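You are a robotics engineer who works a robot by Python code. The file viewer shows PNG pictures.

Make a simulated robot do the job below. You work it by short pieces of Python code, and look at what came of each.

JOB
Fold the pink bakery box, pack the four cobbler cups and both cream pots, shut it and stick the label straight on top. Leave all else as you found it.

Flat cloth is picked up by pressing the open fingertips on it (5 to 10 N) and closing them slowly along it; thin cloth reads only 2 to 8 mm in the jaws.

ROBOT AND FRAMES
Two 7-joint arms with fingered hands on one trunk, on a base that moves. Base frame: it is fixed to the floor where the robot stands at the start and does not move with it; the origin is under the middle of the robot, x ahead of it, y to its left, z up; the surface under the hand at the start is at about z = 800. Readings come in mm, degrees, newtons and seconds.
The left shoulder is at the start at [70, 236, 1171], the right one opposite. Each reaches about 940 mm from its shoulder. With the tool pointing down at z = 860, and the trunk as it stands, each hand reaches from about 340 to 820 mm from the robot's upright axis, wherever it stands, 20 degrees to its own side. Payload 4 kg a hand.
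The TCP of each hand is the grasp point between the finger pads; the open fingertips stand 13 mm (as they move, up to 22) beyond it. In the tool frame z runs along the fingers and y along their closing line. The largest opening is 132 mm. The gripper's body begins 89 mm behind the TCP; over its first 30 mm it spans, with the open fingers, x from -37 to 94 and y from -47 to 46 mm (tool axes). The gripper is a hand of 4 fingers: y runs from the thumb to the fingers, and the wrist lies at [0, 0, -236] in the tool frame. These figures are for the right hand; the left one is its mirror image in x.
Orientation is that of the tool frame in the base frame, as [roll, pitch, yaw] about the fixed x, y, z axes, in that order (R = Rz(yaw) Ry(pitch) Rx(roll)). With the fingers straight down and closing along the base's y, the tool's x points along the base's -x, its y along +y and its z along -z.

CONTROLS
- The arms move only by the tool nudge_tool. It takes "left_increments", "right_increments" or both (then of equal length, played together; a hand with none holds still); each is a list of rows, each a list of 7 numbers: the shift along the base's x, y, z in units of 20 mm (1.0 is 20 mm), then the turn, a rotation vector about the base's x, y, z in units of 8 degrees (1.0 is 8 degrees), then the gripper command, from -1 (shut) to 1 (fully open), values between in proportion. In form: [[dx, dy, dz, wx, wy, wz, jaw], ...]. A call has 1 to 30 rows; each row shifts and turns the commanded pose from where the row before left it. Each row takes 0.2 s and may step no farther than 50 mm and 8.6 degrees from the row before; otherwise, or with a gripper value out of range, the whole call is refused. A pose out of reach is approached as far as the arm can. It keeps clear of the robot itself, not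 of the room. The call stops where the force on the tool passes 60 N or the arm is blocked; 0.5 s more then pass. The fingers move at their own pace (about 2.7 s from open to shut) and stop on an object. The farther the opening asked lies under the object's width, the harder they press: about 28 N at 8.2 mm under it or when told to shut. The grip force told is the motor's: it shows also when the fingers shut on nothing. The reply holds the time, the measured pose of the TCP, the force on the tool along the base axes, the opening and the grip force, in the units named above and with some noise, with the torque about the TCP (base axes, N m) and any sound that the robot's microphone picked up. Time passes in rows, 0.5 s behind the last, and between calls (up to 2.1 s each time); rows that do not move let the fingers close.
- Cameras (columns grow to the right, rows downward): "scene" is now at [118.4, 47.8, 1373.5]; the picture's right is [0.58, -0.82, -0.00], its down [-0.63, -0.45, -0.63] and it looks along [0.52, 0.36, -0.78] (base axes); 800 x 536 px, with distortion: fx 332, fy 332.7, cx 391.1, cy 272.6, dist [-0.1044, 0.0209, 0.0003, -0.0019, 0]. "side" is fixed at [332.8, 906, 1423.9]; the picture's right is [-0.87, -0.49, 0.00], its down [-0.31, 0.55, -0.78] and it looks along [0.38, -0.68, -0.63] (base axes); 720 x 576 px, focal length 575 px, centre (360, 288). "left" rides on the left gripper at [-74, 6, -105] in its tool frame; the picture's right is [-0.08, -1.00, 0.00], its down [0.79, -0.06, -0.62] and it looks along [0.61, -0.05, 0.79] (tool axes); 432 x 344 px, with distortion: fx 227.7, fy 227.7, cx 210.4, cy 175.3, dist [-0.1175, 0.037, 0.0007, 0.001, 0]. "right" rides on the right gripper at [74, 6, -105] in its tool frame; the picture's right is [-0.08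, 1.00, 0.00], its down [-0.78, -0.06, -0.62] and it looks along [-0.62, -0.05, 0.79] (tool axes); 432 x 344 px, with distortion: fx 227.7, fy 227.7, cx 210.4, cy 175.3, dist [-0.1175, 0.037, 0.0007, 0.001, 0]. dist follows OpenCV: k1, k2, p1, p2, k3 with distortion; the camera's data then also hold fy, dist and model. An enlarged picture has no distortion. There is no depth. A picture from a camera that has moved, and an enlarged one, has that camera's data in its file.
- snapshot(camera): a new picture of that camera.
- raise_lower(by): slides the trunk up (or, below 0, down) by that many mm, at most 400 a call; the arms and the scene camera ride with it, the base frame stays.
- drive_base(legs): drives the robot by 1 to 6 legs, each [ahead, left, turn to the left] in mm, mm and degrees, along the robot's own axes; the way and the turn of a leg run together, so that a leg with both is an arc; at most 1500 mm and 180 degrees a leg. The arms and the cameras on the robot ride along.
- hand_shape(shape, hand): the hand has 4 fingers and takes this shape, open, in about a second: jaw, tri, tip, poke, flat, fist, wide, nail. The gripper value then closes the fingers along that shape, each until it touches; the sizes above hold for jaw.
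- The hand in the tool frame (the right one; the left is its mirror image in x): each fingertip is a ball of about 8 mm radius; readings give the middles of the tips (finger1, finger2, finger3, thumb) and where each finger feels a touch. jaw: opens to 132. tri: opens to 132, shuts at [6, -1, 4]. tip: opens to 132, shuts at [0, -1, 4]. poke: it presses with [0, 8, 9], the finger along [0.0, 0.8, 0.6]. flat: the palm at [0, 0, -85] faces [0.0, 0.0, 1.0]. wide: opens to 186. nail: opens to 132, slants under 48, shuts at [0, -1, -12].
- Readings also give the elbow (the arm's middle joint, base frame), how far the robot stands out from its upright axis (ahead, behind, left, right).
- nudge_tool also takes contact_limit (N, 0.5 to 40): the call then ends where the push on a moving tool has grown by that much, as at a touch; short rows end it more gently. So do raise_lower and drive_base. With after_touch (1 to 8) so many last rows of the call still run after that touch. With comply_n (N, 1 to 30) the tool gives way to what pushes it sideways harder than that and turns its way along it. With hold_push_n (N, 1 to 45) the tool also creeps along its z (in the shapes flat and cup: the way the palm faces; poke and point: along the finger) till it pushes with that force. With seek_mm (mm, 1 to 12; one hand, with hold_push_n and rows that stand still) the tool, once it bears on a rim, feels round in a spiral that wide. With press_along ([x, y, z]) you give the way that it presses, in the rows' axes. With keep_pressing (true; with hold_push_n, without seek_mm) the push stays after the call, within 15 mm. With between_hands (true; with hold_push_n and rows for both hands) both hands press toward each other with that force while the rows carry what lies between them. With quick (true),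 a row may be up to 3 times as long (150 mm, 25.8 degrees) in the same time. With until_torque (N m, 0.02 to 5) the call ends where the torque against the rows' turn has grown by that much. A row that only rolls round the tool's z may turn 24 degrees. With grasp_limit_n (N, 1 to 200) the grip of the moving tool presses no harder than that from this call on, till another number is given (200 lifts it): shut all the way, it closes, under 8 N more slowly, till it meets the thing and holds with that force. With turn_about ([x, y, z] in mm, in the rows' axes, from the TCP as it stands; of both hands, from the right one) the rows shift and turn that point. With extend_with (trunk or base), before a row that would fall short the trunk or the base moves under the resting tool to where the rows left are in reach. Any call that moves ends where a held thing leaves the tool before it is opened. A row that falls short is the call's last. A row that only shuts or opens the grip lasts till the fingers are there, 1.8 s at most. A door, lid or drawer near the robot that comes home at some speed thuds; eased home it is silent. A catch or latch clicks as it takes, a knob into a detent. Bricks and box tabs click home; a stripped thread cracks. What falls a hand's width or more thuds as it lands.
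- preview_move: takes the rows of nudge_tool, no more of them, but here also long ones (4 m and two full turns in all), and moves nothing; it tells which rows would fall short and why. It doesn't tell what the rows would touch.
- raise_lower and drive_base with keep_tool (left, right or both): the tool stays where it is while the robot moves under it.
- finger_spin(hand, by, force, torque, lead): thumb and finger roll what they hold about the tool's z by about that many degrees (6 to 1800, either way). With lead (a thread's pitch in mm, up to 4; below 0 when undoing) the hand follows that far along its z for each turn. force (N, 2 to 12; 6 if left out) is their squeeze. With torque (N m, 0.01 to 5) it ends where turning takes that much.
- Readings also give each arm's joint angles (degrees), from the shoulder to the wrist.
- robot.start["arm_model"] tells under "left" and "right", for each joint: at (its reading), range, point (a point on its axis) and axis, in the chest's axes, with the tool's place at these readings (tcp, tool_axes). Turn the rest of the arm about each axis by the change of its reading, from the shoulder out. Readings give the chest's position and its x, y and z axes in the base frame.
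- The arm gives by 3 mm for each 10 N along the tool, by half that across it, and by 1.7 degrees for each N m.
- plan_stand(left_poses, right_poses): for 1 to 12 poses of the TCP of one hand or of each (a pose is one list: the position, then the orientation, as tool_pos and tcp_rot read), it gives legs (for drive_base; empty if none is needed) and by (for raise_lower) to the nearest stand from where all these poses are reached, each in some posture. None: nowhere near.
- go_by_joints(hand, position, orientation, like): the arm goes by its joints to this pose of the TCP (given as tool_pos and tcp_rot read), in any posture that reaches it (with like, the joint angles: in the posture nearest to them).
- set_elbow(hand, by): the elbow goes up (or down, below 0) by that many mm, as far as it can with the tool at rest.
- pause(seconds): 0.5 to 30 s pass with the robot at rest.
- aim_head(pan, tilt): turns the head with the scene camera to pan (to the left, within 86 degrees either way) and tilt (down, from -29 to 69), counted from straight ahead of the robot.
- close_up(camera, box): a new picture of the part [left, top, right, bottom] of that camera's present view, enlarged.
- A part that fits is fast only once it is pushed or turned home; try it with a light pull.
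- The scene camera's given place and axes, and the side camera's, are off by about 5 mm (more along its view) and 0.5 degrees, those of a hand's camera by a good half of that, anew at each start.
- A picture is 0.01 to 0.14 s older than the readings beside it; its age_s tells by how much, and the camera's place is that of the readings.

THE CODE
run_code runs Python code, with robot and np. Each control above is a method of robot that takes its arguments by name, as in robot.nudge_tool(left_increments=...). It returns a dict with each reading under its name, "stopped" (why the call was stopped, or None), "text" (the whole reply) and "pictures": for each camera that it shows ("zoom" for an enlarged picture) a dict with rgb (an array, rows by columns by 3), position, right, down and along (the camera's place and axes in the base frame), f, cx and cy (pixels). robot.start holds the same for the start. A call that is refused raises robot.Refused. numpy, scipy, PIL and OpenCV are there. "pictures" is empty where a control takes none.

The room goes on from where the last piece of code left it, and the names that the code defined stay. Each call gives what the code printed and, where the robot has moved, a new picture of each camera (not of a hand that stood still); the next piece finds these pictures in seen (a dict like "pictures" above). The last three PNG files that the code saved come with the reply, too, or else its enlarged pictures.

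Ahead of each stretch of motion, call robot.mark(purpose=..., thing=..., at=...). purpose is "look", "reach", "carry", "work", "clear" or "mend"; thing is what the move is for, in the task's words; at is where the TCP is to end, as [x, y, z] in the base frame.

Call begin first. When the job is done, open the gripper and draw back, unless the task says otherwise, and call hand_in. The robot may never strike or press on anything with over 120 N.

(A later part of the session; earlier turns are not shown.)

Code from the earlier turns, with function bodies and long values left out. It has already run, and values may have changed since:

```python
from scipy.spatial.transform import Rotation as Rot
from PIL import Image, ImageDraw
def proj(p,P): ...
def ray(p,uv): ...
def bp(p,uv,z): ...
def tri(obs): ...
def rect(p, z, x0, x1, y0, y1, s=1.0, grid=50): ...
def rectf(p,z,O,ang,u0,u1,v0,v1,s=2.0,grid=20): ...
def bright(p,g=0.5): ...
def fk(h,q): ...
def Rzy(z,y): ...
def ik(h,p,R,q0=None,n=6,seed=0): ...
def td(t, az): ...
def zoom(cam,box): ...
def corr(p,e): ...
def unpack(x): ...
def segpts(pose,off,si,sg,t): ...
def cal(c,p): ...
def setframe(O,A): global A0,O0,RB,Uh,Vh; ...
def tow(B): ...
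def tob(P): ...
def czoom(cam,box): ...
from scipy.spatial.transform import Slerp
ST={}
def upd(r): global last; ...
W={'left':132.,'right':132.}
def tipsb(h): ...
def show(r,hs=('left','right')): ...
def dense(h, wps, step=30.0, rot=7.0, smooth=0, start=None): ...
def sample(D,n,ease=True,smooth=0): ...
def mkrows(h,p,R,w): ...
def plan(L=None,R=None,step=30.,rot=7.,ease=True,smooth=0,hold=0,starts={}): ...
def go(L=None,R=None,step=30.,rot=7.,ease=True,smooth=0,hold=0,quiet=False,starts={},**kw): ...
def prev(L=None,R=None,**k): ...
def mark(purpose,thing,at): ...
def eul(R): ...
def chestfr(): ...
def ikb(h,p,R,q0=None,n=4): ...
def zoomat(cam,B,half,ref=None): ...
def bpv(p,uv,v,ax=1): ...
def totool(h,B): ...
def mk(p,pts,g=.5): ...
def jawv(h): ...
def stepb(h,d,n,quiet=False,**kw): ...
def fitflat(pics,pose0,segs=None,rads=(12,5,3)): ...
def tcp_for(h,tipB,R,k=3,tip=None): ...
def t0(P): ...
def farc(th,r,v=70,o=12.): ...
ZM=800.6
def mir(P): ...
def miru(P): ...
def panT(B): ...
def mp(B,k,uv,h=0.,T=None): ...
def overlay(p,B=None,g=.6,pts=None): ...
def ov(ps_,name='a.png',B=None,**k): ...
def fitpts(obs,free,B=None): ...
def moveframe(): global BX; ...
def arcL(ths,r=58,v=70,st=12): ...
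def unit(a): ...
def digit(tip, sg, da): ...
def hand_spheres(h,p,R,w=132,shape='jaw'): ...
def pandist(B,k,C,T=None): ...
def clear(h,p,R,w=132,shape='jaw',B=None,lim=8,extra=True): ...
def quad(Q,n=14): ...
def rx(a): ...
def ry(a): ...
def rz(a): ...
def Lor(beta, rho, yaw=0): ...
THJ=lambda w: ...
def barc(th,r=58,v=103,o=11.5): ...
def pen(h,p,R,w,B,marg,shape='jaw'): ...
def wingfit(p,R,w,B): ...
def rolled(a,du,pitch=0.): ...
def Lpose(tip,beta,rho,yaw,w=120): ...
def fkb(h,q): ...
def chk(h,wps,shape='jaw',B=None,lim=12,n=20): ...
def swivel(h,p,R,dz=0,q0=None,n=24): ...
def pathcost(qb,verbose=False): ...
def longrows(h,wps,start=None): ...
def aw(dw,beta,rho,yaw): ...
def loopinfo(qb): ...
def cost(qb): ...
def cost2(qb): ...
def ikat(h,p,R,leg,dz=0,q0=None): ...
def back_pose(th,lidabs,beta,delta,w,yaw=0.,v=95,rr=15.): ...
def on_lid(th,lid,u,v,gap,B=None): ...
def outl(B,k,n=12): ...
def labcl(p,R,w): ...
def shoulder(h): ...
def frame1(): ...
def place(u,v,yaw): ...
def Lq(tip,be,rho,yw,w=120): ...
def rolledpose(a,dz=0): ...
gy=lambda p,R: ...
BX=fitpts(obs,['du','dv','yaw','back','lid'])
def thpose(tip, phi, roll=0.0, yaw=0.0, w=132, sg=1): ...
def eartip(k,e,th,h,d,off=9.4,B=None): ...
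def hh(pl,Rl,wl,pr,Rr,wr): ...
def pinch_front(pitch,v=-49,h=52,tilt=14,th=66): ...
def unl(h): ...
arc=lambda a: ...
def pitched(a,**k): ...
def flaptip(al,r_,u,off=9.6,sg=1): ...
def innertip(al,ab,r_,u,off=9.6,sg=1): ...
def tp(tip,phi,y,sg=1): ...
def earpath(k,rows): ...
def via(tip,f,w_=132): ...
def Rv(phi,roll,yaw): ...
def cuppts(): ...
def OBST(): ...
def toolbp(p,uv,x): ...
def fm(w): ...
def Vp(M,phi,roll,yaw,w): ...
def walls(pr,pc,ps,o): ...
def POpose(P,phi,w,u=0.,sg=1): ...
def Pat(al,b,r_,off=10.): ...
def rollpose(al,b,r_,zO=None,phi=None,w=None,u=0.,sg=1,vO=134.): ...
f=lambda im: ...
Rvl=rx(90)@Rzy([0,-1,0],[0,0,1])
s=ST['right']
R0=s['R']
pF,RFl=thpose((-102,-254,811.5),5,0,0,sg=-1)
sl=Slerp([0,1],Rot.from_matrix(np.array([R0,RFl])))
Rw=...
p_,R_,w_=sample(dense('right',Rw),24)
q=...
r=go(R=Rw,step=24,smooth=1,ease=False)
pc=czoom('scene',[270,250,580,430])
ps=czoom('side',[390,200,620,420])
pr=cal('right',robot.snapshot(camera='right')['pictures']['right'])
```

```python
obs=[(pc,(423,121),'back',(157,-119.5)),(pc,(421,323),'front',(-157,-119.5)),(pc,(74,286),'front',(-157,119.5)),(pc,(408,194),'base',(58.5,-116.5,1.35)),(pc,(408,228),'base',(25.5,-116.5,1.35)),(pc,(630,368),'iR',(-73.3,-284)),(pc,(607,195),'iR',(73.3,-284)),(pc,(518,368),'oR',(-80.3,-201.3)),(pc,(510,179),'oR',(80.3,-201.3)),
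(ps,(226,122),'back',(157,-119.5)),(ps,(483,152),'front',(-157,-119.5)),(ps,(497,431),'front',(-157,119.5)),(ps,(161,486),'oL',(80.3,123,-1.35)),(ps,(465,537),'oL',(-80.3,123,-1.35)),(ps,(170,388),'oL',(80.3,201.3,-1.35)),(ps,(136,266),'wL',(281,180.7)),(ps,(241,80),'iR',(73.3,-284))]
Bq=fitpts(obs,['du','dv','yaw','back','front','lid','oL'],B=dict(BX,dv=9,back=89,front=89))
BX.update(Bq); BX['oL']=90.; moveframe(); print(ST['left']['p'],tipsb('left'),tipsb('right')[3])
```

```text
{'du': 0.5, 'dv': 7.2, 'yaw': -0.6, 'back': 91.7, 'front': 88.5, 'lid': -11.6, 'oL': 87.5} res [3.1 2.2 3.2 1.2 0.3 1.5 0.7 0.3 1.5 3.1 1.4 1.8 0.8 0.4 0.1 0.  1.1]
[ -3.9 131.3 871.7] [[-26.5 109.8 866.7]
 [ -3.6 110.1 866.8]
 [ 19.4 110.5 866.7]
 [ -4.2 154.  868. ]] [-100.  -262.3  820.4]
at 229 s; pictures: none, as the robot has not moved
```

```python
s=ST['left']; pF,RFl=thpose((-100,-254,811),4,0,0,sg=-1)
mark('work','left wall of the pink bakery box',[-3,131,869])
r=go(L=[([-3,123.5,871],Rvl,12),([-3,123.5,871],Rvl,0)],R=[(pF,RFl,132)],step=6,ease=False,hold=2,grasp_limit_n=18); 
s=ST['left']; cE=np.array([0,124.35,799.3]); Pp,Rpp=s['p'].copy(),s['R'].copy()
rollL=lambda a,dz=0:(cE+rx(-a)@(Pp-cE)+[0,0,dz],rx(-a)@Rpp,0)
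r=go(L=[rollL(0,-3.5),rollL(6,-3.5)],step=2.5,rot=2,ease=False,hold=1)
pr=cal('right',robot.snapshot(camera='right')['pictures']['right']); pc=czoom('scene',[270,250,580,430])
def rolled(a,**k):
    t=cE+rx(-a)@(np.array([0,0,ZM])-cE); return dict(BX,roll=-a,dv=t[1],dz=t[2]-ZM,**k)
ov([pc,pr],B=rolled(5))
```

```text
left: p[ -3.9 120.9 871.6] z[   0.   -0. -100.] y[   0. -100.    0.] F[-0.9  0.2  0.2] T[-55.  27. -40.] w7.4 gf17.6 q[ 108.   43. -116.  128.  -71.    2.   82.]
    tips [[-26.7, 112.4, 866.8], [-3.2, 112.5, 867.1], [19.6, 111.7, 866.5], [-3.9, 134.5, 869.3]]
right: p[ -98.6 -253.7  886.6] z[  0. 100.  -7.] y[ -1.   7. 100.] F[ 0.1 -0.   0. ] T[ 15.  16. -40.] w131.9 gf0.0 q[  57.   86. -110.  118.    0.   55.   36.]
    tips [[-122.6, -243.7, 960.3], [-98.9, -244.1, 960.1], [-76.4, -244.1, 959.5], [-97.6, -254.4, 810.2]]
  t 230.1 stopped: None ['left_mean force: [0.18, -0.35, 0.07]', 'left_touch: [[-23.8, 2.1, 5.1], [0.1, 1.8, 5.0], [22.5, 3.0, 5.3], [0.6, -6.8, 4.0]]', 'right_mean force: [-0.16, -0.17, 0.23]', "left joints allow a turn about the tool's z of: [260.0, -90.0]", "right joints allow a turn about the tool's z of: [130.0, -210.0]"]
left: p[ -2.9 127.9 870.5] z[  1. -11. -99.] y[ -0. -99.  11.] F[ 0.1 -2.   7.2] T[-18. -26.  10.] w7.1 gf17.6 q[ 108.   50. -116.  129.  -67.    2.   76.]
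    tips [[-25.9, 118.1, 866.3], [-2.3, 119.1, 866.9], [20.5, 118.1, 866.4], [-2.4, 140.6, 867.2]]
  t 231.6 stopped: None ['left_touch: [[-22.2, 4.1, 4.1], [-0.7, 4.3, 4.9], [23.5, 3.3, 4.8], [0.1, -5.6, 2.7]]', "left joints allow a turn about the tool's z of: [250.0, -90.0]"]
at 232 s; pictures: scene, right, left, side, a.png
```

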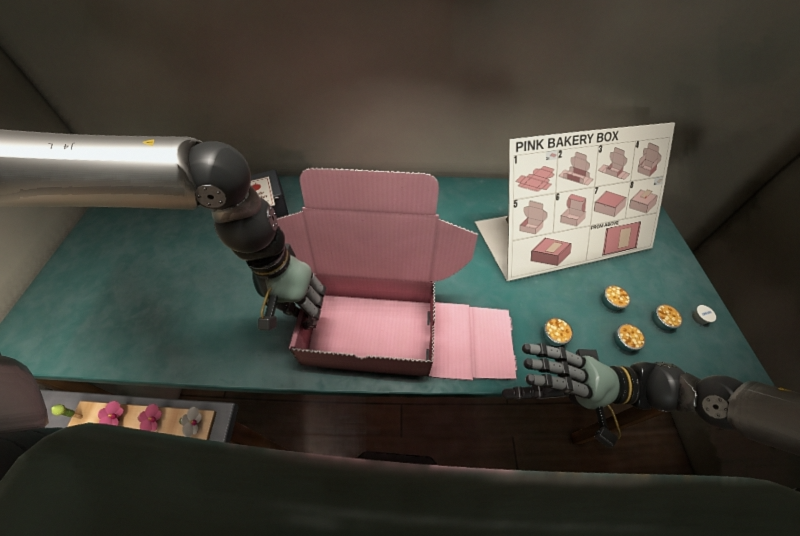

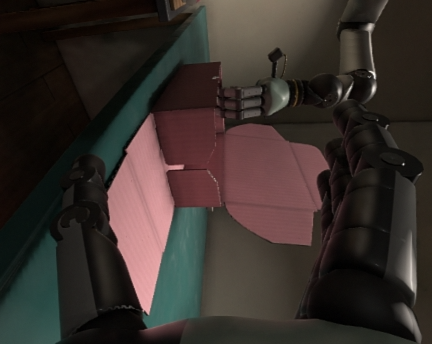

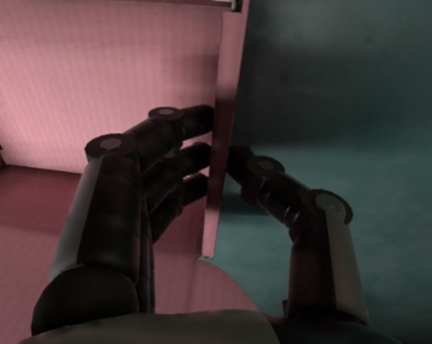

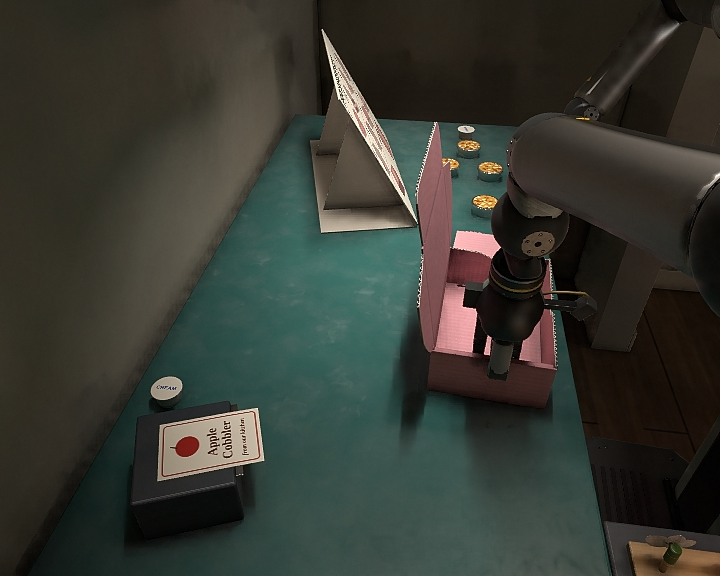

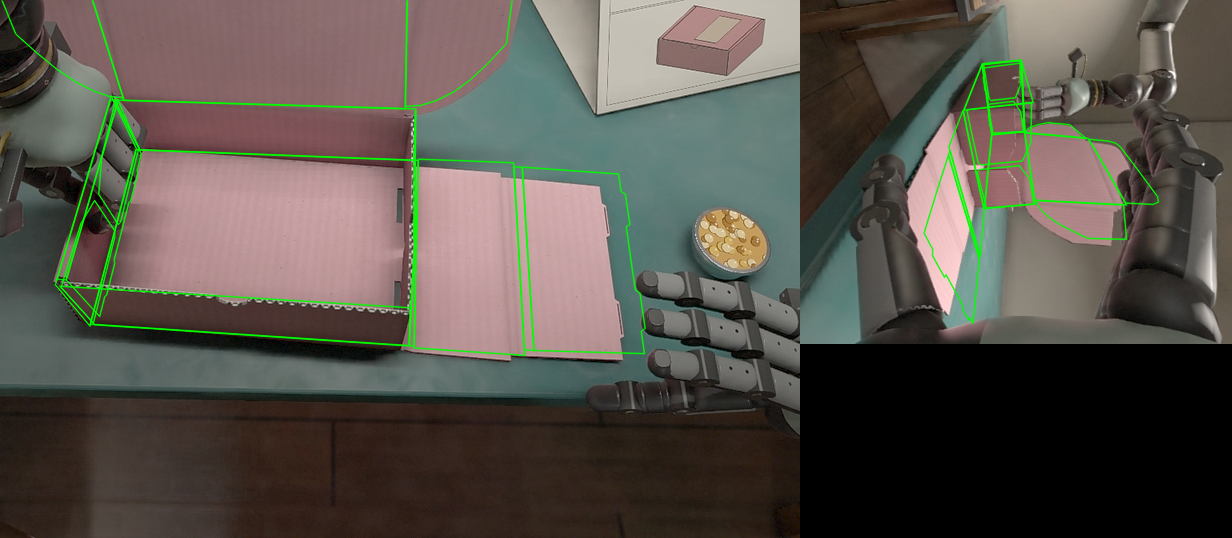

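```python
pl_,Rl_=unl('left'); s=ST['left']; c=np.array([80.3,0,799.3]); P1=s['p']+[0,-1,.5]; R1=rx(4)@s['R']
pitchL=lambda a:(c+ry(a)@(P1-c),ry(a)@R1,0)
prev(L=[pitchL(0),pitchL(8),pitchL(15)],starts={'left':(pl_,Rl_)},step=10,rot=4)
mark('work','left wall of the pink bakery box',pitchL(15)[0])
r=go(L=[pitchL(2),pitchL(8),pitchL(15)],starts={'left':(pl_,Rl_)},step=10,rot=4,hold=1)
pr=cal('right',robot.snapshot(camera='right')['pictures']['right']); pc=czoom('scene',[270,250,580,430])
def pitched(a,**k):
    t=c+ry(a)@(np.array([0,0,ZM])-c); return dict(BX,pitch=a,du=t[0],dz=t[2]-ZM,**k)
ov([pc,pr],B=pitched(14,dv=5))
```

```text
every row is in reach
left fingertips at the last pose, as now bent (base frame): [[439.0, 352.0, 891.0], [460.0, 359.0, 885.0], [481.0, 365.0, 879.0], [454.0, 380.0, 887.0]]
left: p[ 18.  128.5 889.6] z[-25.  -4. -97.] y[   1. -100.    4.] F[ 0.4 -1.2  0.7] T[-59. -24. -10.] w6.9 gf18.3 q[ 112.   38. -121.  112.  -71.   24.   70.]
    tips [[-5.4, 119.0, 890.8], [17.6, 120.0, 885.4], [39.5, 119.0, 879.0], [17.7, 141.6, 886.2]]
  t 233.8 stopped: None ['left_touch: [[-23.4, 2.4, 5.5], [0.0, 2.5, 5.1], [23.3, 3.0, 4.6], [-0.6, -7.1, 3.4]]', "left joints allow a turn about the tool's z of: [250.0, -100.0]"]
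at 234 s; pictures: scene, left, side, a.png
```

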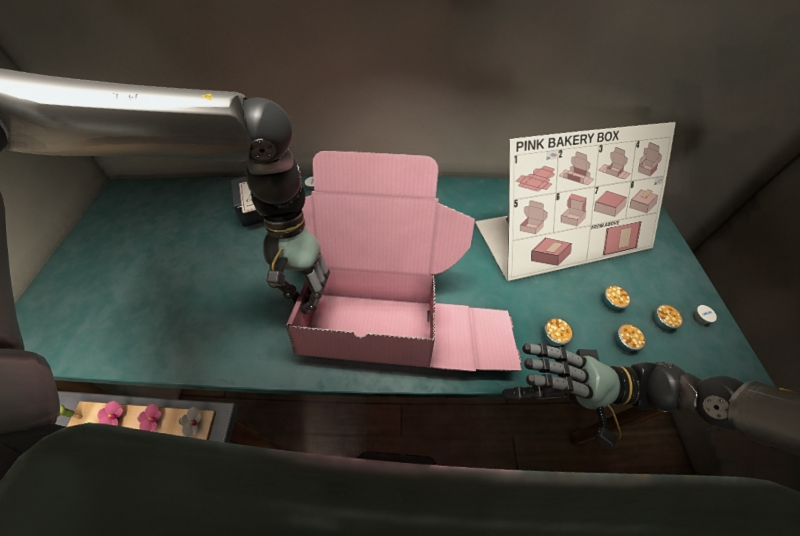

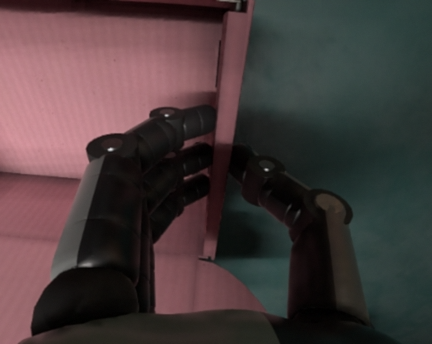

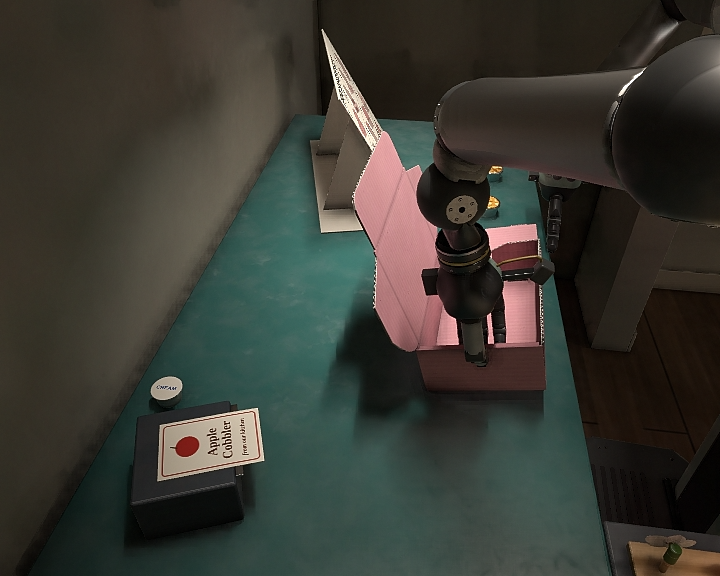

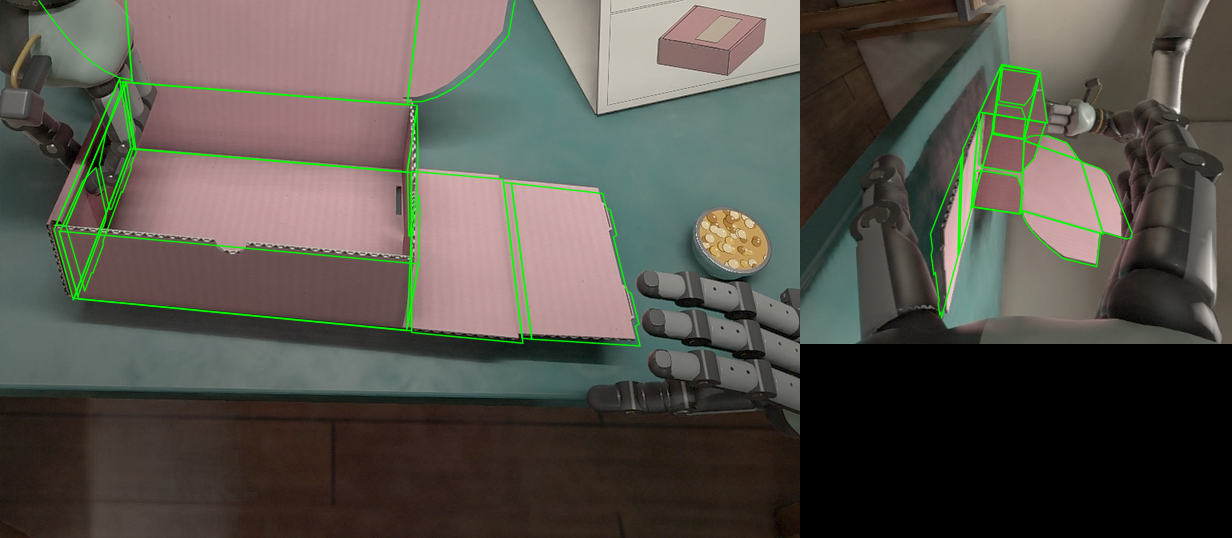

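```python
pU,RU=thpose((-34,-244,810.5),3,0,0,sg=-1)
mark('reach','right side wall of the pink bakery box',pU)
r=go(R=[(pU,RU,132)],step=20,quiet=True)
mark('work','base of the pink bakery box',[10,62,817])
r=go(L=[pitchL(8),pitchL(0)],step=12,rot=5,quiet=True); show(r)
s=ST['left']; W['left']=6.
r=go(L=[(s['p']+[0,0,0],s['R'],24),([-2,128,903],Rvl,30),([6,75,903],Rvl,30),([10,60,865],Rvl,30),([10,60,820],Rvl,30,18)],step=26,ease=False,quiet=True)
r=robot.nudge_tool(left_increments=[[0,0,0,0,0,0,jawv('left')]]*6,hold_push_n=16,keep_pressing=True); show(r)
pr=cal('right',robot.snapshot(camera='right')['pictures']['right']); pc=czoom('scene',[270,250,580,430]); ps=czoom('side',[390,200,620,420])
B=dict(BX,dv=8,oR=10)
ov([pc,ps],B=B); ov([pr],name='b.png',B=B)
```

```text
left: p[ -3.8 127.5 871.2] z[  -0.   -3. -100.] y[   0. -100.    3.] F[ 0.7  0.5 -0.3] T[-48.  14. -40.] w7.0 gf18.7 q[ 111.   44. -120.  129.  -67.    3.   80.]
    tips [[-26.7, 117.9, 866.5], [-3.1, 119.0, 867.0], [19.6, 118.4, 866.1], [-3.3, 140.6, 867.9]]
right: p[ -34.3 -241.8  886.4] z[  0. 100.  -6.] y[  0.   6. 100.] F[-0.6 -0.   0. ] T[-12.  -7.  10.] w130.5 gf0.0 q[  62.   78. -111.  110.    5.   55.   46.]
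    tips [[-57.9, -232.4, 960.3], [-34.2, -232.7, 960.0], [-11.7, -232.8, 959.3], [-33.4, -243.6, 810.5]]
  t 236.6 stopped: None ['left_touch: [[-22.5, 4.0, 5.4], [-0.3, 3.4, 4.3], [22.8, 2.9, 5.6], [0.4, -6.7, 2.5]]', 'right_touch: [-, -, -, [0.1, -55.4, -30.4]]', "left joints allow a turn about the tool's z of: [250.0, -90.0]"]
left: p[ 11.6  58.5 817.5] z[   1.    0. -100.] y[  -0. -100.   -0.] F[-0.7  1.1 17.3] T[235.  86. -10.] w29.5 gf0.0 q[ 103.   28. -120.  120.  -64.   -2.   86.]
    tips [[-11.5, 36.0, 811.9], [11.7, 35.7, 811.5], [34.9, 35.8, 813.1], [11.7, 83.5, 813.9]]
right: p[ -34.6 -242.1  886.3] z[ -0. 100.  -6.] y[ -0.   6. 100.] F[-0.6 -0.5 -0.3] T[-20.  37. -10.] w131.7 gf0.0 q[  62.   78. -111.  110.    5.   56.   46.]
    tips [[-58.4, -232.9, 960.1], [-34.7, -233.2, 959.9], [-12.2, -233.2, 959.2], [-33.9, -242.4, 810.4]]
  t 241.6 stopped: None ['left_mean force: [-1.34, 1.0, 14.36]', 'left_still pressing with: 16', 'left_touch: [[-25.3, 22.2, 13.8], [-2.3, 22.1, 13.7], [20.2, 21.9, 15.2], [-2.5, -28.0, 15.4]]', 'right_mean force: [0.2, -0.01, -0.26]', 'right_touch: [-, -, -, [-0.4, -54.6, -27.5]]', "left joints allow a turn about the tool's z of: [260.0, -90.0]"]
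at 242 s; pictures: scene, right, left, side, a.png, b.png
```

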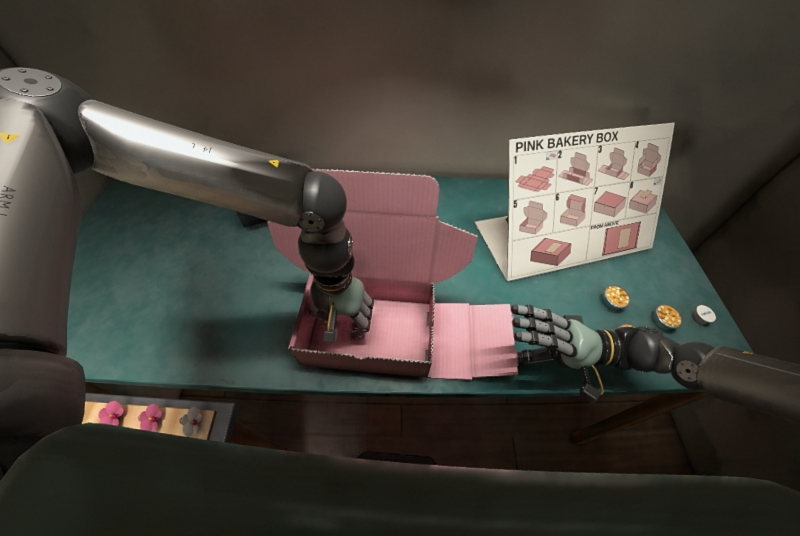

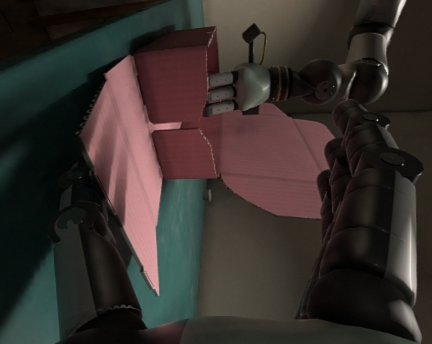

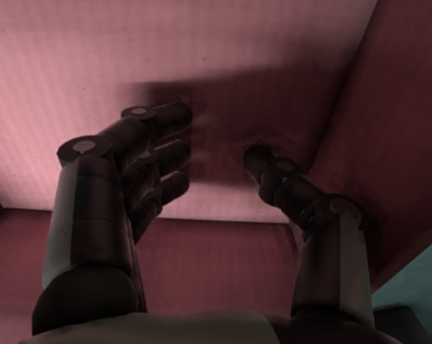

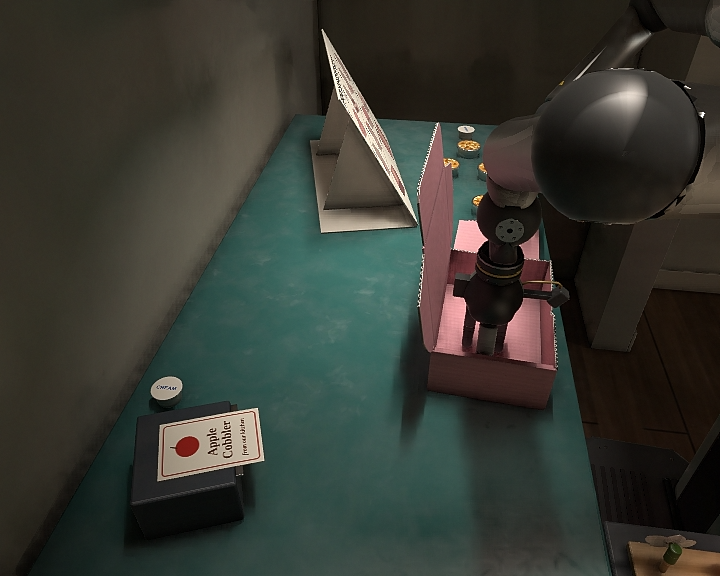

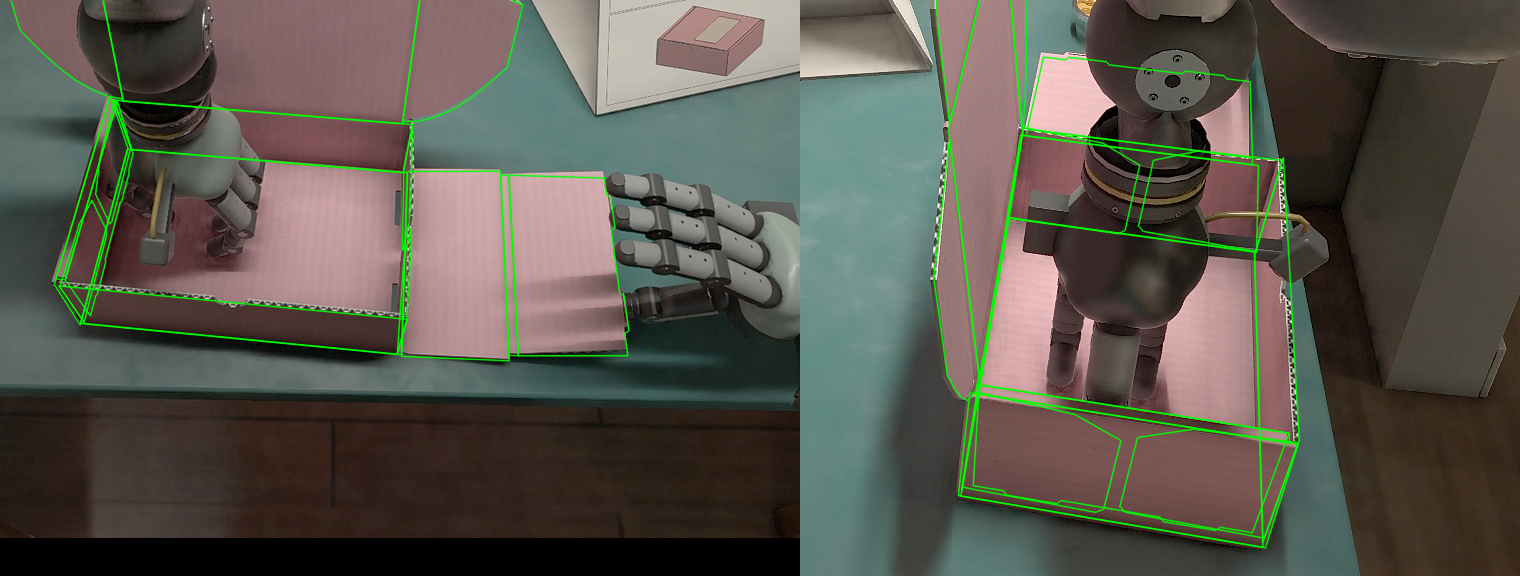

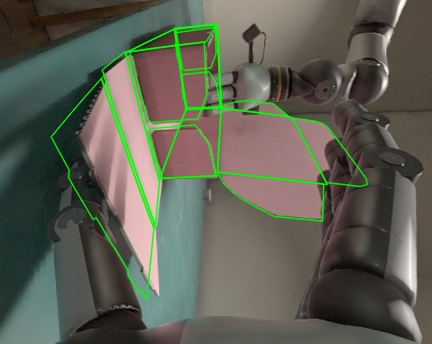

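```python
obs=[(pc,(413,120),'back',(157,-119.5)),(pc,(404,315),'front',(-157,-119.5)),(pc,(61,283),'front',(-157,119.5)),(pc,(398,191),'base',(58.5,-116.5,1.35)),(pc,(398,225),'base',(25.5,-116.5,1.35)),(pc,(626,351),'iR',(-73.3,-284)),(pc,(603,172),'iR',(73.3,-284)),(pc,(507,359),'oR',(-80.3,-201.3)),(pc,(500,170),'oR',(80.3,-201.3)),
(ps,(219,127),'back',(157,-119.5)),(ps,(480,159),'front',(-157,-119.5)),(ps,(495,441),'front',(-157,119.5)),(ps,(158,496),'oL',(80.3,123,-1.35)),(ps,(462,547),'oL',(-80.3,123,-1.35)),(ps,(134,277),'wL',(281,180.7)),(ps,(241,54),'iR',(73.3,-284)),(pr,(159,295),'iR',(73.3,-284)),(pr,(77,136),'iR',(-73.3,-284))]
Bq=fitpts(obs,['du','dv','yaw','back','front','lid','oR','sR'],B=dict(BX,dv=8,oR=10)); BX.update(Bq); moveframe()
def Opose(al,r_,u,phi,w_): return (*thpose(flaptip(al,r_,u,sg=-1),phi,0,0,w_,sg=-1),w_),dict(BX,oR=al,sR=0)
S1=[Opose(25,126,-28,4,132),Opose(45,106,-20,3,132),Opose(65,82,-12,1,132),Opose(82,65,-5,0,128),Opose(90.5,62,-2,-1,112),Opose(90.8,62,0,-1,78)]
S2=[rollpose(90.5,106,66,zO=862,sg=-1),rollpose(90.5,125,60,zO=862,sg=-1),rollpose(90.5,150,55,zO=861,sg=-1),rollpose(90.5,180,55,zO=858,sg=-1),rollpose(90.5,205,55,zO=854,sg=-1)]
q=ST['right']['q']
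for wp,B in S1+S2:
    e,q=ikb('right',wp[0],wp[1],q,1); print(wp[0].round(0),round(wp[2]),round(np.degrees(np.arcsin(-wp[1][2,2]))),q.round(0),clear('right',*wp,B=B,lim=7),hh(ST['left']['p'],ST['left']['R'],29,*wp))
prev(R=[a for a,b in S1],step=18)
```

```text
{'du': 1.4, 'dv': 8.7, 'yaw': -0.0, 'back': 90.4, 'front': 89.0, 'lid': -8.7, 'oR': 8.4, 'sR': 9.3} res [1.5 1.2 1.9 0.5 1.2 1.6 1.4 0.5 1.  1.7 0.9 0.6 1.9 1.7 0.4 4.2 1.8 1.1]
[ -28. -240.  921.] 132 4 [ 24.  79. -59. 114. -14.  52.  43.] ['iR:thd -1o'] ('f-23p', 'thd', 222)
[ -20. -205.  945.] 132 3 [ 15.  73. -44. 118. -21.  46.  44.] ['iR:thd -1o'] ('f-23p', 'thd', 185)
[ -12. -169.  947.] 132 1 [ 15.  66. -42. 117. -24.  42.  43.] ['oR:thd -1o', 'sR:thd -1o', 'iR:thd -1o'] ('f-23p', 'thd', 146)
[  -5. -146.  938.] 128 0 [ 15.  60. -41. 115. -29.  40.  41.] ['oR:thd -1o', 'sR:thd 6o'] ('f-23p', 'thd', 121)
[  -2. -137.  929.] 112 -1 [ 16.  58. -43. 113. -28.  40.  39.] ['eFR:thd -0o', 'eBR:thd 2o', 'oR:thd -1o'] ('f+0p', 'thd', 112)
[   0. -137.  912.] 78 -1 [ 17.  57. -46. 110. -28.  41.  37.] ['eFR:thd 0o', 'eBR:thd 1o', 'oR:thd -1o', 'iR:f-23d 2o'] ('f+0p', 'thd', 112)
[   0. -128.  909.] 74 14 [ 27.  61. -50. 118. -34.  26.  43.] ['eFR:thd 3o', 'eBR:thd 4o', 'oR:thd 2o', 'iR:f-23d 1o'] ('palm', 'f-23d', 106)
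[   0. -117.  904.] 70 28 [ 44.  61. -62. 123. -40.  13.  52.] ['eFR:thd 3o', 'eBR:thd 4o', 'oR:thd 2o', 'iR:f-23d 1o'] ('palm', 'f-23d', 87)
[   0. -107.  894.] 65 46 [ 69.  54. -82. 126. -49.   1.  67.] ['eFR:thd 3o', 'eBR:thd 3o', 'oR:thd 1o', 'iR:f-23d 1o'] ('palm', 'f-23d', 69)
[  0. -98. 878.] 62 67 [  94.   36. -103.  124.  -57.   -2.   88.] ['eFR:thd 3o', 'eBR:thd 3o', 'oR:thd 1o', 'iR:f-23d 1o'] ('f+23p', 'f-23d', 49)
[  0. -97. 864.] 55 82 [ 105.   20. -113.  119.  -60.    3.   99.] ['eFR:thd 2o', 'eBR:thd 3o', 'oR:thd 1o', 'sR:tht 6i', 'iR:f-23d 1o'] ('palm', 'f-23p', 40)
every row is in reach
right fingertips at the last pose, as now bent (base frame): [[493.0, 113.0, 985.0], [515.0, 119.0, 985.0], [537.0, 126.0, 985.0], [514.0, 121.0, 835.0]]
at 242 s; pictures: scene, side
```

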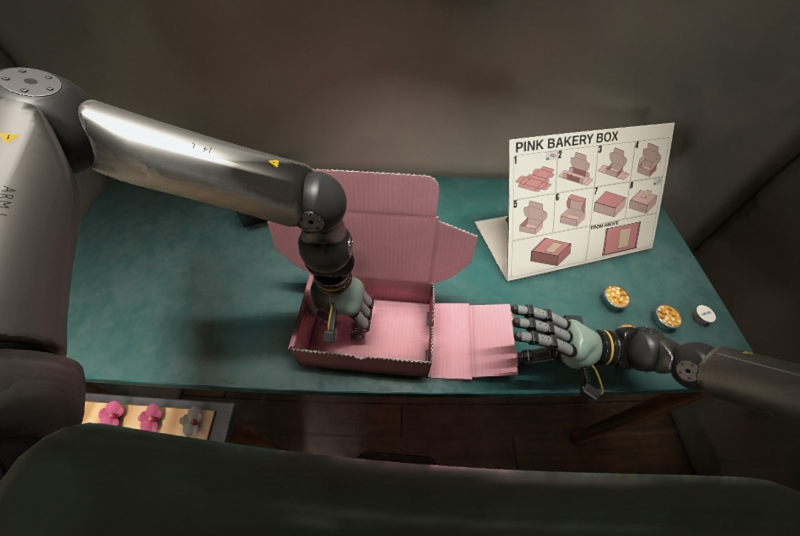

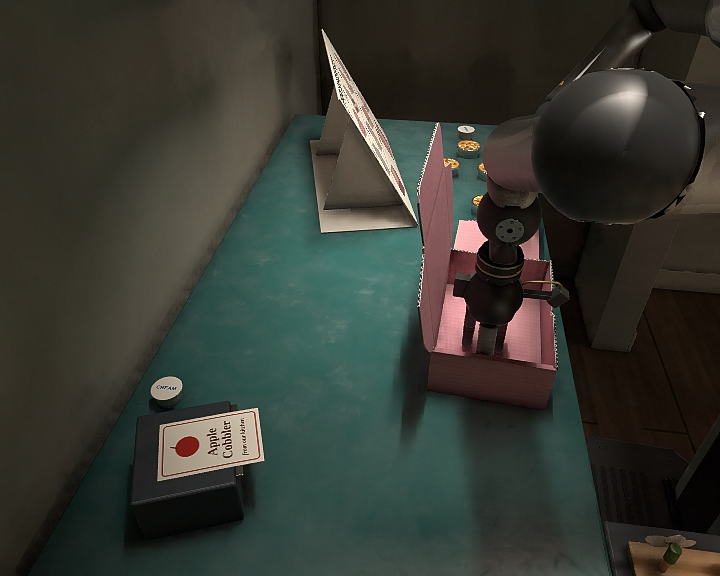

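```python
S1[-2]=Opose(88.7,62,-2,-1,112); S1[-1]=Opose(88.9,62,0,-1,80)
mark('work','right side wall of the pink bakery box',S1[-1][0][0])
r=go(R=[a for a,b in S1],step=17,hold=1); show(r,['left']); print(r['right_fingertips'])
pr=cal('right',robot.snapshot(camera='right')['pictures']['right']); pc=czoom('scene',[330,230,540,410]); ps=czoom('side',[390,160,620,400])
B=dict(BX,oR=90,sR=8)
ov([pc,pr],B=B); ov([ps],name='b.png',B=B)
```

```text
right: p[  -0.2 -143.   911.4] z[  0. 100.   2.] y[  0.  -2. 100.] F[-0.3 -1.3 -0.4] T[-69. -21. -30.] w102.7 gf18.3 q[  61.   64. -108.  111.   13.   43.   54.]
    tips [[-23.4, -136.9, 964.8], [-0.2, -136.1, 965.9], [23.7, -135.6, 966.1], [-0.3, -134.7, 864.5]]
  t 245.3 stopped: None ['left_still pressing with: 16', 'left_touch: [[-23.2, 21.6, 14.1], [-1.0, 21.7, 13.7], [21.3, 21.6, 13.1], [-0.7, -27.1, 13.7]]', 'right_touch: [-, -, -, [1.6, -51.0, 17.2]]', "right joints allow a turn about the tool's z of: [120.0, -230.0]"]
left: p[ 11.8  49.4 817.6] z[   1.   -0. -100.] y[  -0. -100.    0.] F[-0.9  0.6 14.2] T[-117.  202.  -30.] w29.9 gf0.2 q[ 102.   29. -120.  120.  -63.   -2.   86.]
    tips [[-11.3, 26.8, 812.2], [11.9, 26.5, 811.8], [35.1, 26.6, 813.4], [11.7, 73.6, 815.4]]
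  t 245.3 stopped: None ['left_still pressing with: 16', 'left_touch: [[-23.2, 21.6, 14.1], [-1.0, 21.7, 13.7], [21.3, 21.6, 13.1], [-0.7, -27.1, 13.7]]', 'right_touch: [-, -, -, [1.6, -51.0, 17.2]]', "right joints allow a turn about the tool's z of: [120.0, -230.0]"]
[[23.3, 53.3, 6.9], [0.1, 54.4, 7.7], [-23.8, 54.6, 8.2], [0.0, -47.0, 7.5]]
at 246 s; pictures: scene, right, side, a.png, b.png
```

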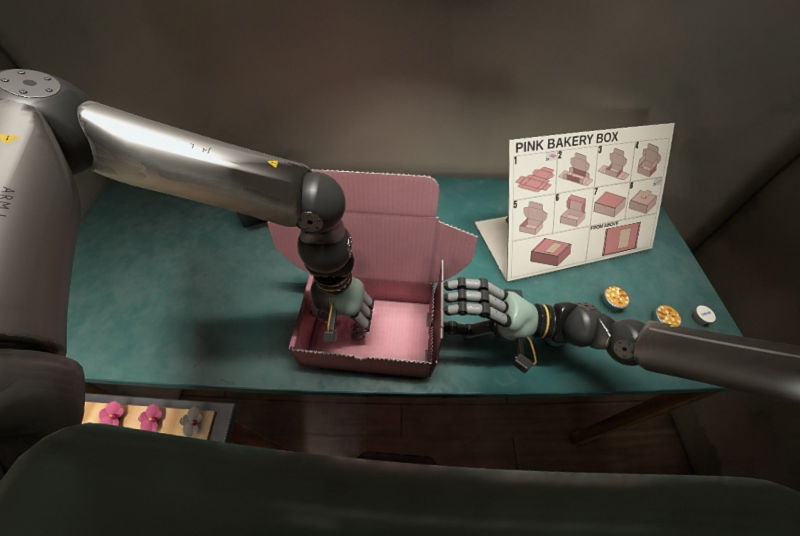

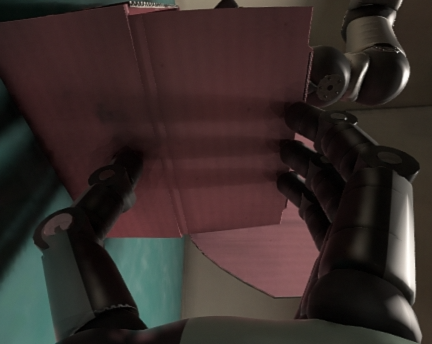

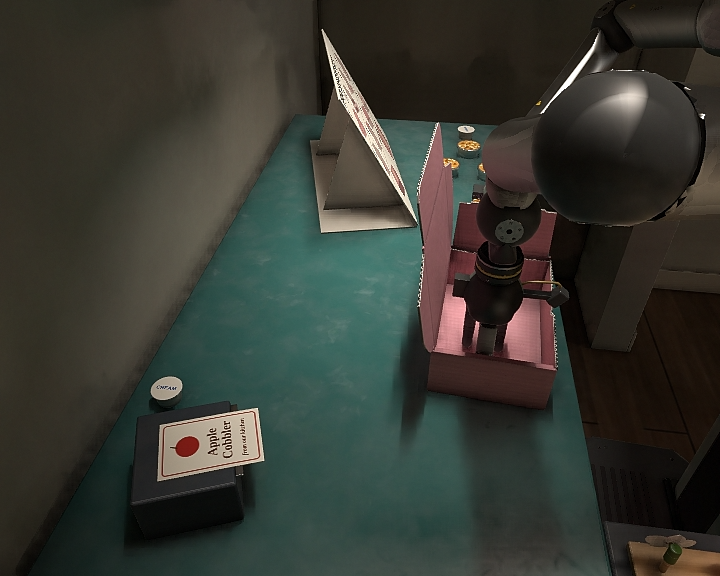

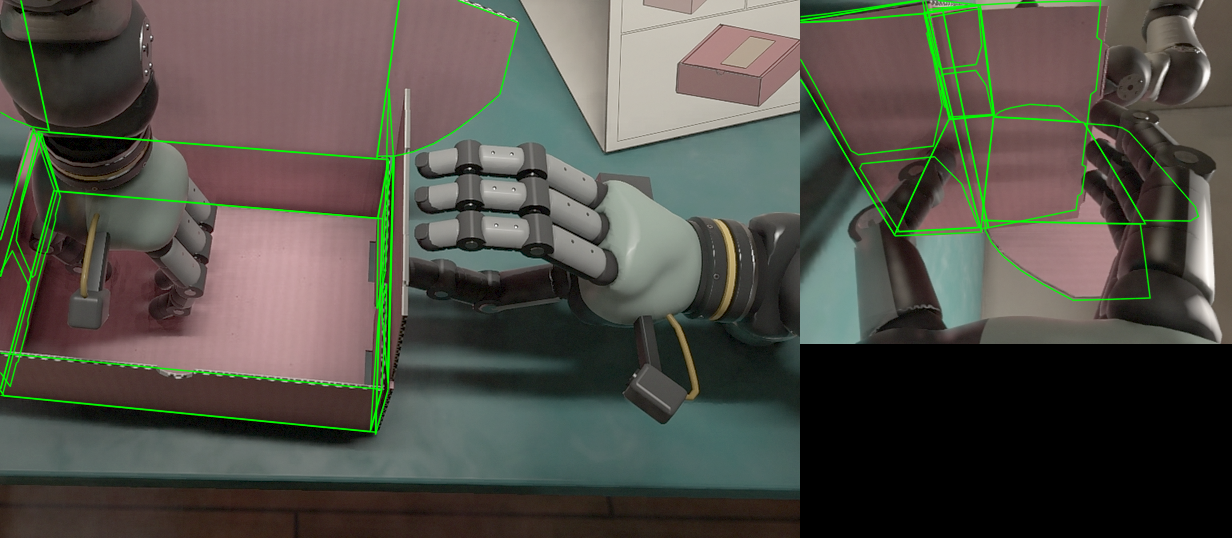

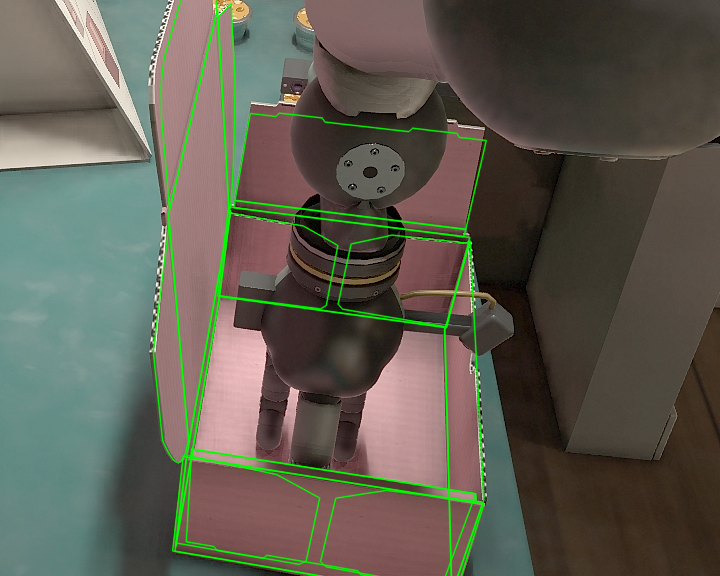

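```python
def adj(wp,dz): p,R,w_=wp; return (p-R[:,2]*dz,R,w_)
S2=[rollpose(90.5,106,66,zO=862,sg=-1,vO=135.5),rollpose(90.5,125,60,zO=862,sg=-1,vO=135.5),rollpose(90.5,150,55,zO=861,sg=-1,vO=135),rollpose(90.5,180,55,zO=858,sg=-1,vO=134.5),rollpose(90.5,205,55,zO=854,sg=-1,vO=134.5)]
mark('work','right inner wall of the pink bakery box',[0,-119,827])
r=go(R=[adj(a,3) for a,b in S2],step=10,rot=6,hold=2,grasp_limit_n=20); show(r,['left']); print(r['right_fingertips'])
pr=cal('right',robot.snapshot(camera='right')['pictures']['right']); pc=czoom('scene',[350,250,500,400]); ps=czoom('side',[400,200,600,380])
ov([pc,pr],B=S2[-1][1]); ov([ps],name='b.png',B=S2[-1][1])
```

```text
right: p[  0.7 -96.9 869.3] z[  1.  14. -99.] y[ 0. 99. 14.] F[-0.5 -3.2  3.3] T[ 3. 10. 10.] w51.4 gf1.3 q[ 103.   21. -110.  120.  -63.    2.   99.]
    tips [[-22.9, -63.1, 869.8], [0.9, -64.1, 868.9], [23.5, -63.4, 869.0], [-0.6, -132.0, 860.9]]
  t 250.0 stopped: None ['left_mean force: [-0.68, -1.5, 15.3]', 'left_still pressing with: 16', 'left_touch: [[-24.6, 23.8, 13.6], [-2.7, 23.1, 15.1], -, [-1.7, -28.0, 13.1]]', 'right_mean force: [-0.17, -3.63, 2.17]', 'right_touch: [[25.3, 33.7, 15.0], [1.4, 32.5, 15.2], [-20.3, 33.5, 14.9], [0.2, -27.6, 3.6]]', "right joints allow a turn about the tool's z of: [70.0, -280.0]"]
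left: p[ 10.5  50.  816.1] z[   1.   -0. -100.] y[  -0. -100.    0.] F[-1.7 -2.1 15.6] T[ 40. 134. -10.] w31.3 gf0.1 q[ 103.   28. -120.  120.  -63.   -2.   86.]
    tips [[-12.3, 26.5, 810.6], [10.8, 25.9, 811.5], [33.8, 27.1, 811.9], [10.1, 74.2, 811.4]]
  t 250.0 stopped: None ['left_mean force: [-0.68, -1.5, 15.3]', 'left_still pressing with: 16', 'left_touch: [[-24.6, 23.8, 13.6], [-2.7, 23.1, 15.1], -, [-1.7, -28.0, 13.1]]', 'right_mean force: [-0.17, -3.63, 2.17]', 'right_touch: [[25.3, 33.7, 15.0], [1.4, 32.5, 15.2], [-20.3, 33.5, 14.9], [0.2, -27.6, 3.6]]', "right joints allow a turn about the tool's z of: [70.0, -280.0]"]
[[23.7, 33.4, 4.1], [-0.1, 32.4, 5.0], [-22.7, 33.2, 5.1], [1.2, -36.0, 3.4]]
at 250 s; pictures: scene, right, side, a.png, b.png
```

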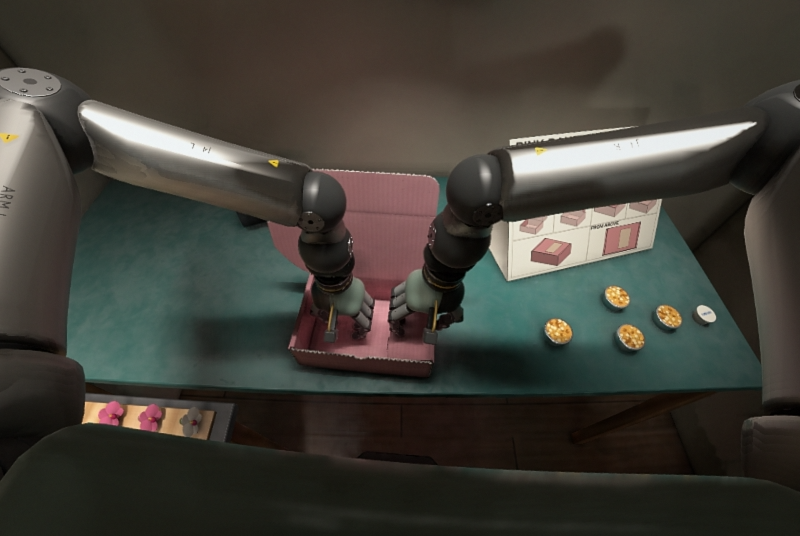

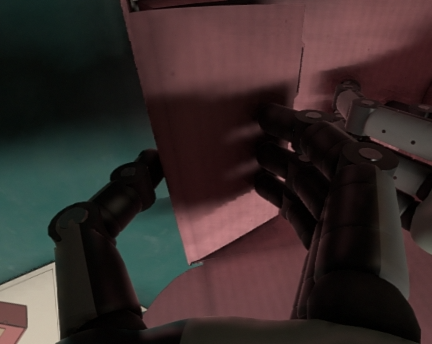

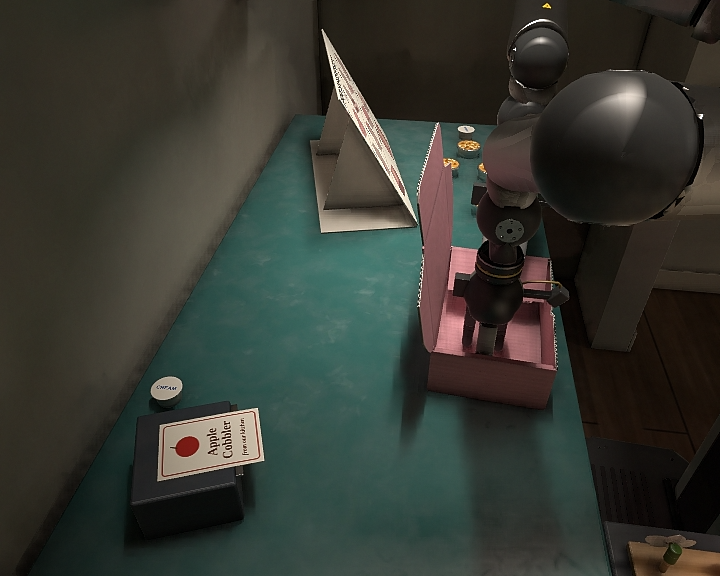

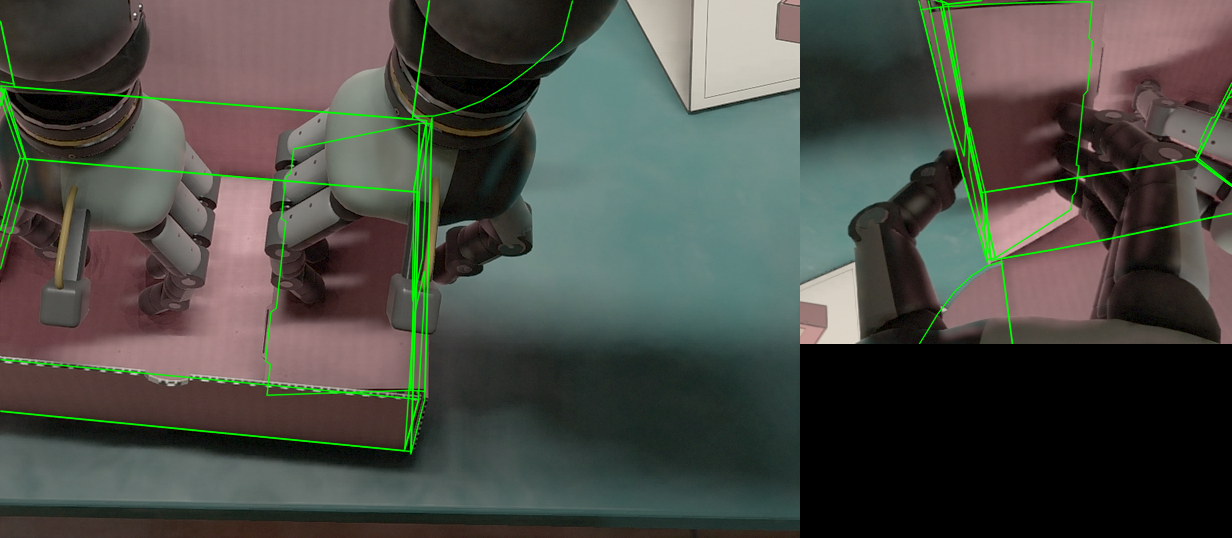

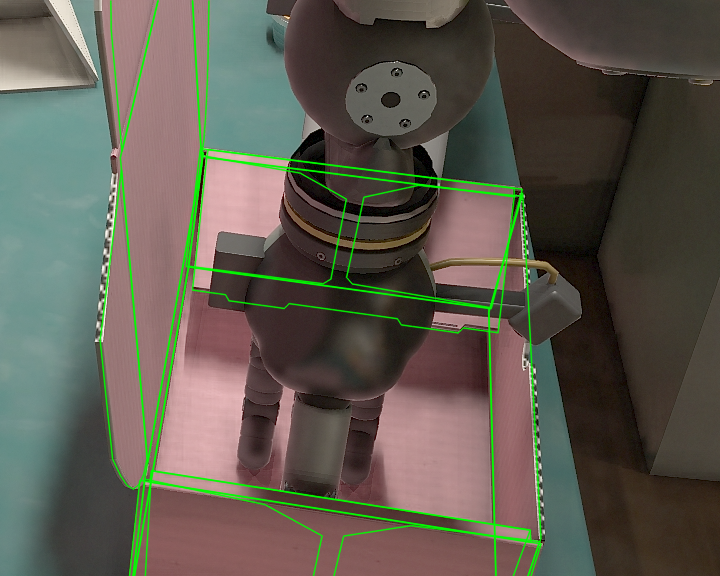

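```python
S3=[rollpose(90.5,232,55,zO=841,sg=-1)[0],rollpose(90.5,253,56,zO=827,sg=-1)[0]]
Rvr=lambda phi: rx(-phi)@Rzy([0,1,0],[0,0,1])
S3+=[(np.array([0,-115,825.]),Rvr(86),8,2.5),(np.array([0,-120.5,825.]),Rvr(76),0,2.)]
r=go(R=S3,step=6,rot=4,hold=3,grasp_limit_n=28,ease=False); show(r,['left']); print(r['right_fingertips'])
pc=czoom('scene',[370,290,470,385]); ps=czoom('side',[440,240,560,330]); pl=czoom('left',[0,0,220,300])
Image.fromarray(np.hstack([f(bright(pc,.6)),f(bright(ps,.5))])).save('a.png')
```

```text
right: p[  -0.5 -115.9  825.6] z[  0.  24. -97.] y[-0. 97. 24.] F[-0.8  3.4  3.1] T[-92.   7.  20.] w24.2 gf23.0 q[  98.   29. -114.  121.  -55.   -5.   90.]
    tips [[-23.2, -98.3, 826.3], [-0.3, -97.3, 826.0], [22.5, -97.8, 826.0], [-0.6, -130.4, 821.1]]
  t 253.7 stopped: None ['left_mean force: [-0.16, -3.41, 16.19]', 'left_still pressing with: 16', 'left_touch: [[-24.3, 22.9, 15.1], -, -, [-1.4, -28.2, 13.7]]', 'right_mean force: [-1.43, 4.61, 3.69]', 'right_touch: [[23.1, 11.8, 4.3], [0.1, 11.4, 4.1], [-22.5, 12.3, 4.1], [0.0, -8.4, 2.0]]', "right joints allow a turn about the tool's z of: [80.0, -270.0]"]
left: p[ 10.5  50.4 816.1] z[   1.   -1. -100.] y[  -0. -100.    1.] F[ 0.  -3.8 16.4] T[ 11. 247.  50.] w30.8 gf0.2 q[ 103.   29. -120.  120.  -64.   -2.   87.]
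    tips [[-12.2, 26.9, 810.7], [11.0, 27.4, 811.4], [33.9, 27.6, 811.9], [10.1, 74.7, 811.4]]
  t 253.7 stopped: None ['left_mean force: [-0.16, -3.41, 16.19]', 'left_still pressing with: 16', 'left_touch: [[-24.3, 22.9, 15.1], -, -, [-1.4, -28.2, 13.7]]', 'right_mean force: [-1.43, 4.61, 3.69]', 'right_touch: [[23.1, 11.8, 4.3], [0.1, 11.4, 4.1], [-22.5, 12.3, 4.1], [0.0, -8.4, 2.0]]', "right joints allow a turn about the tool's z of: [80.0, -270.0]"]
[[22.6, 17.3, 3.6], [-0.3, 18.2, 4.2], [-23.1, 17.6, 4.0], [0.1, -15.1, 0.8]]
at 254 s; pictures: scene, right, side, a.png
```

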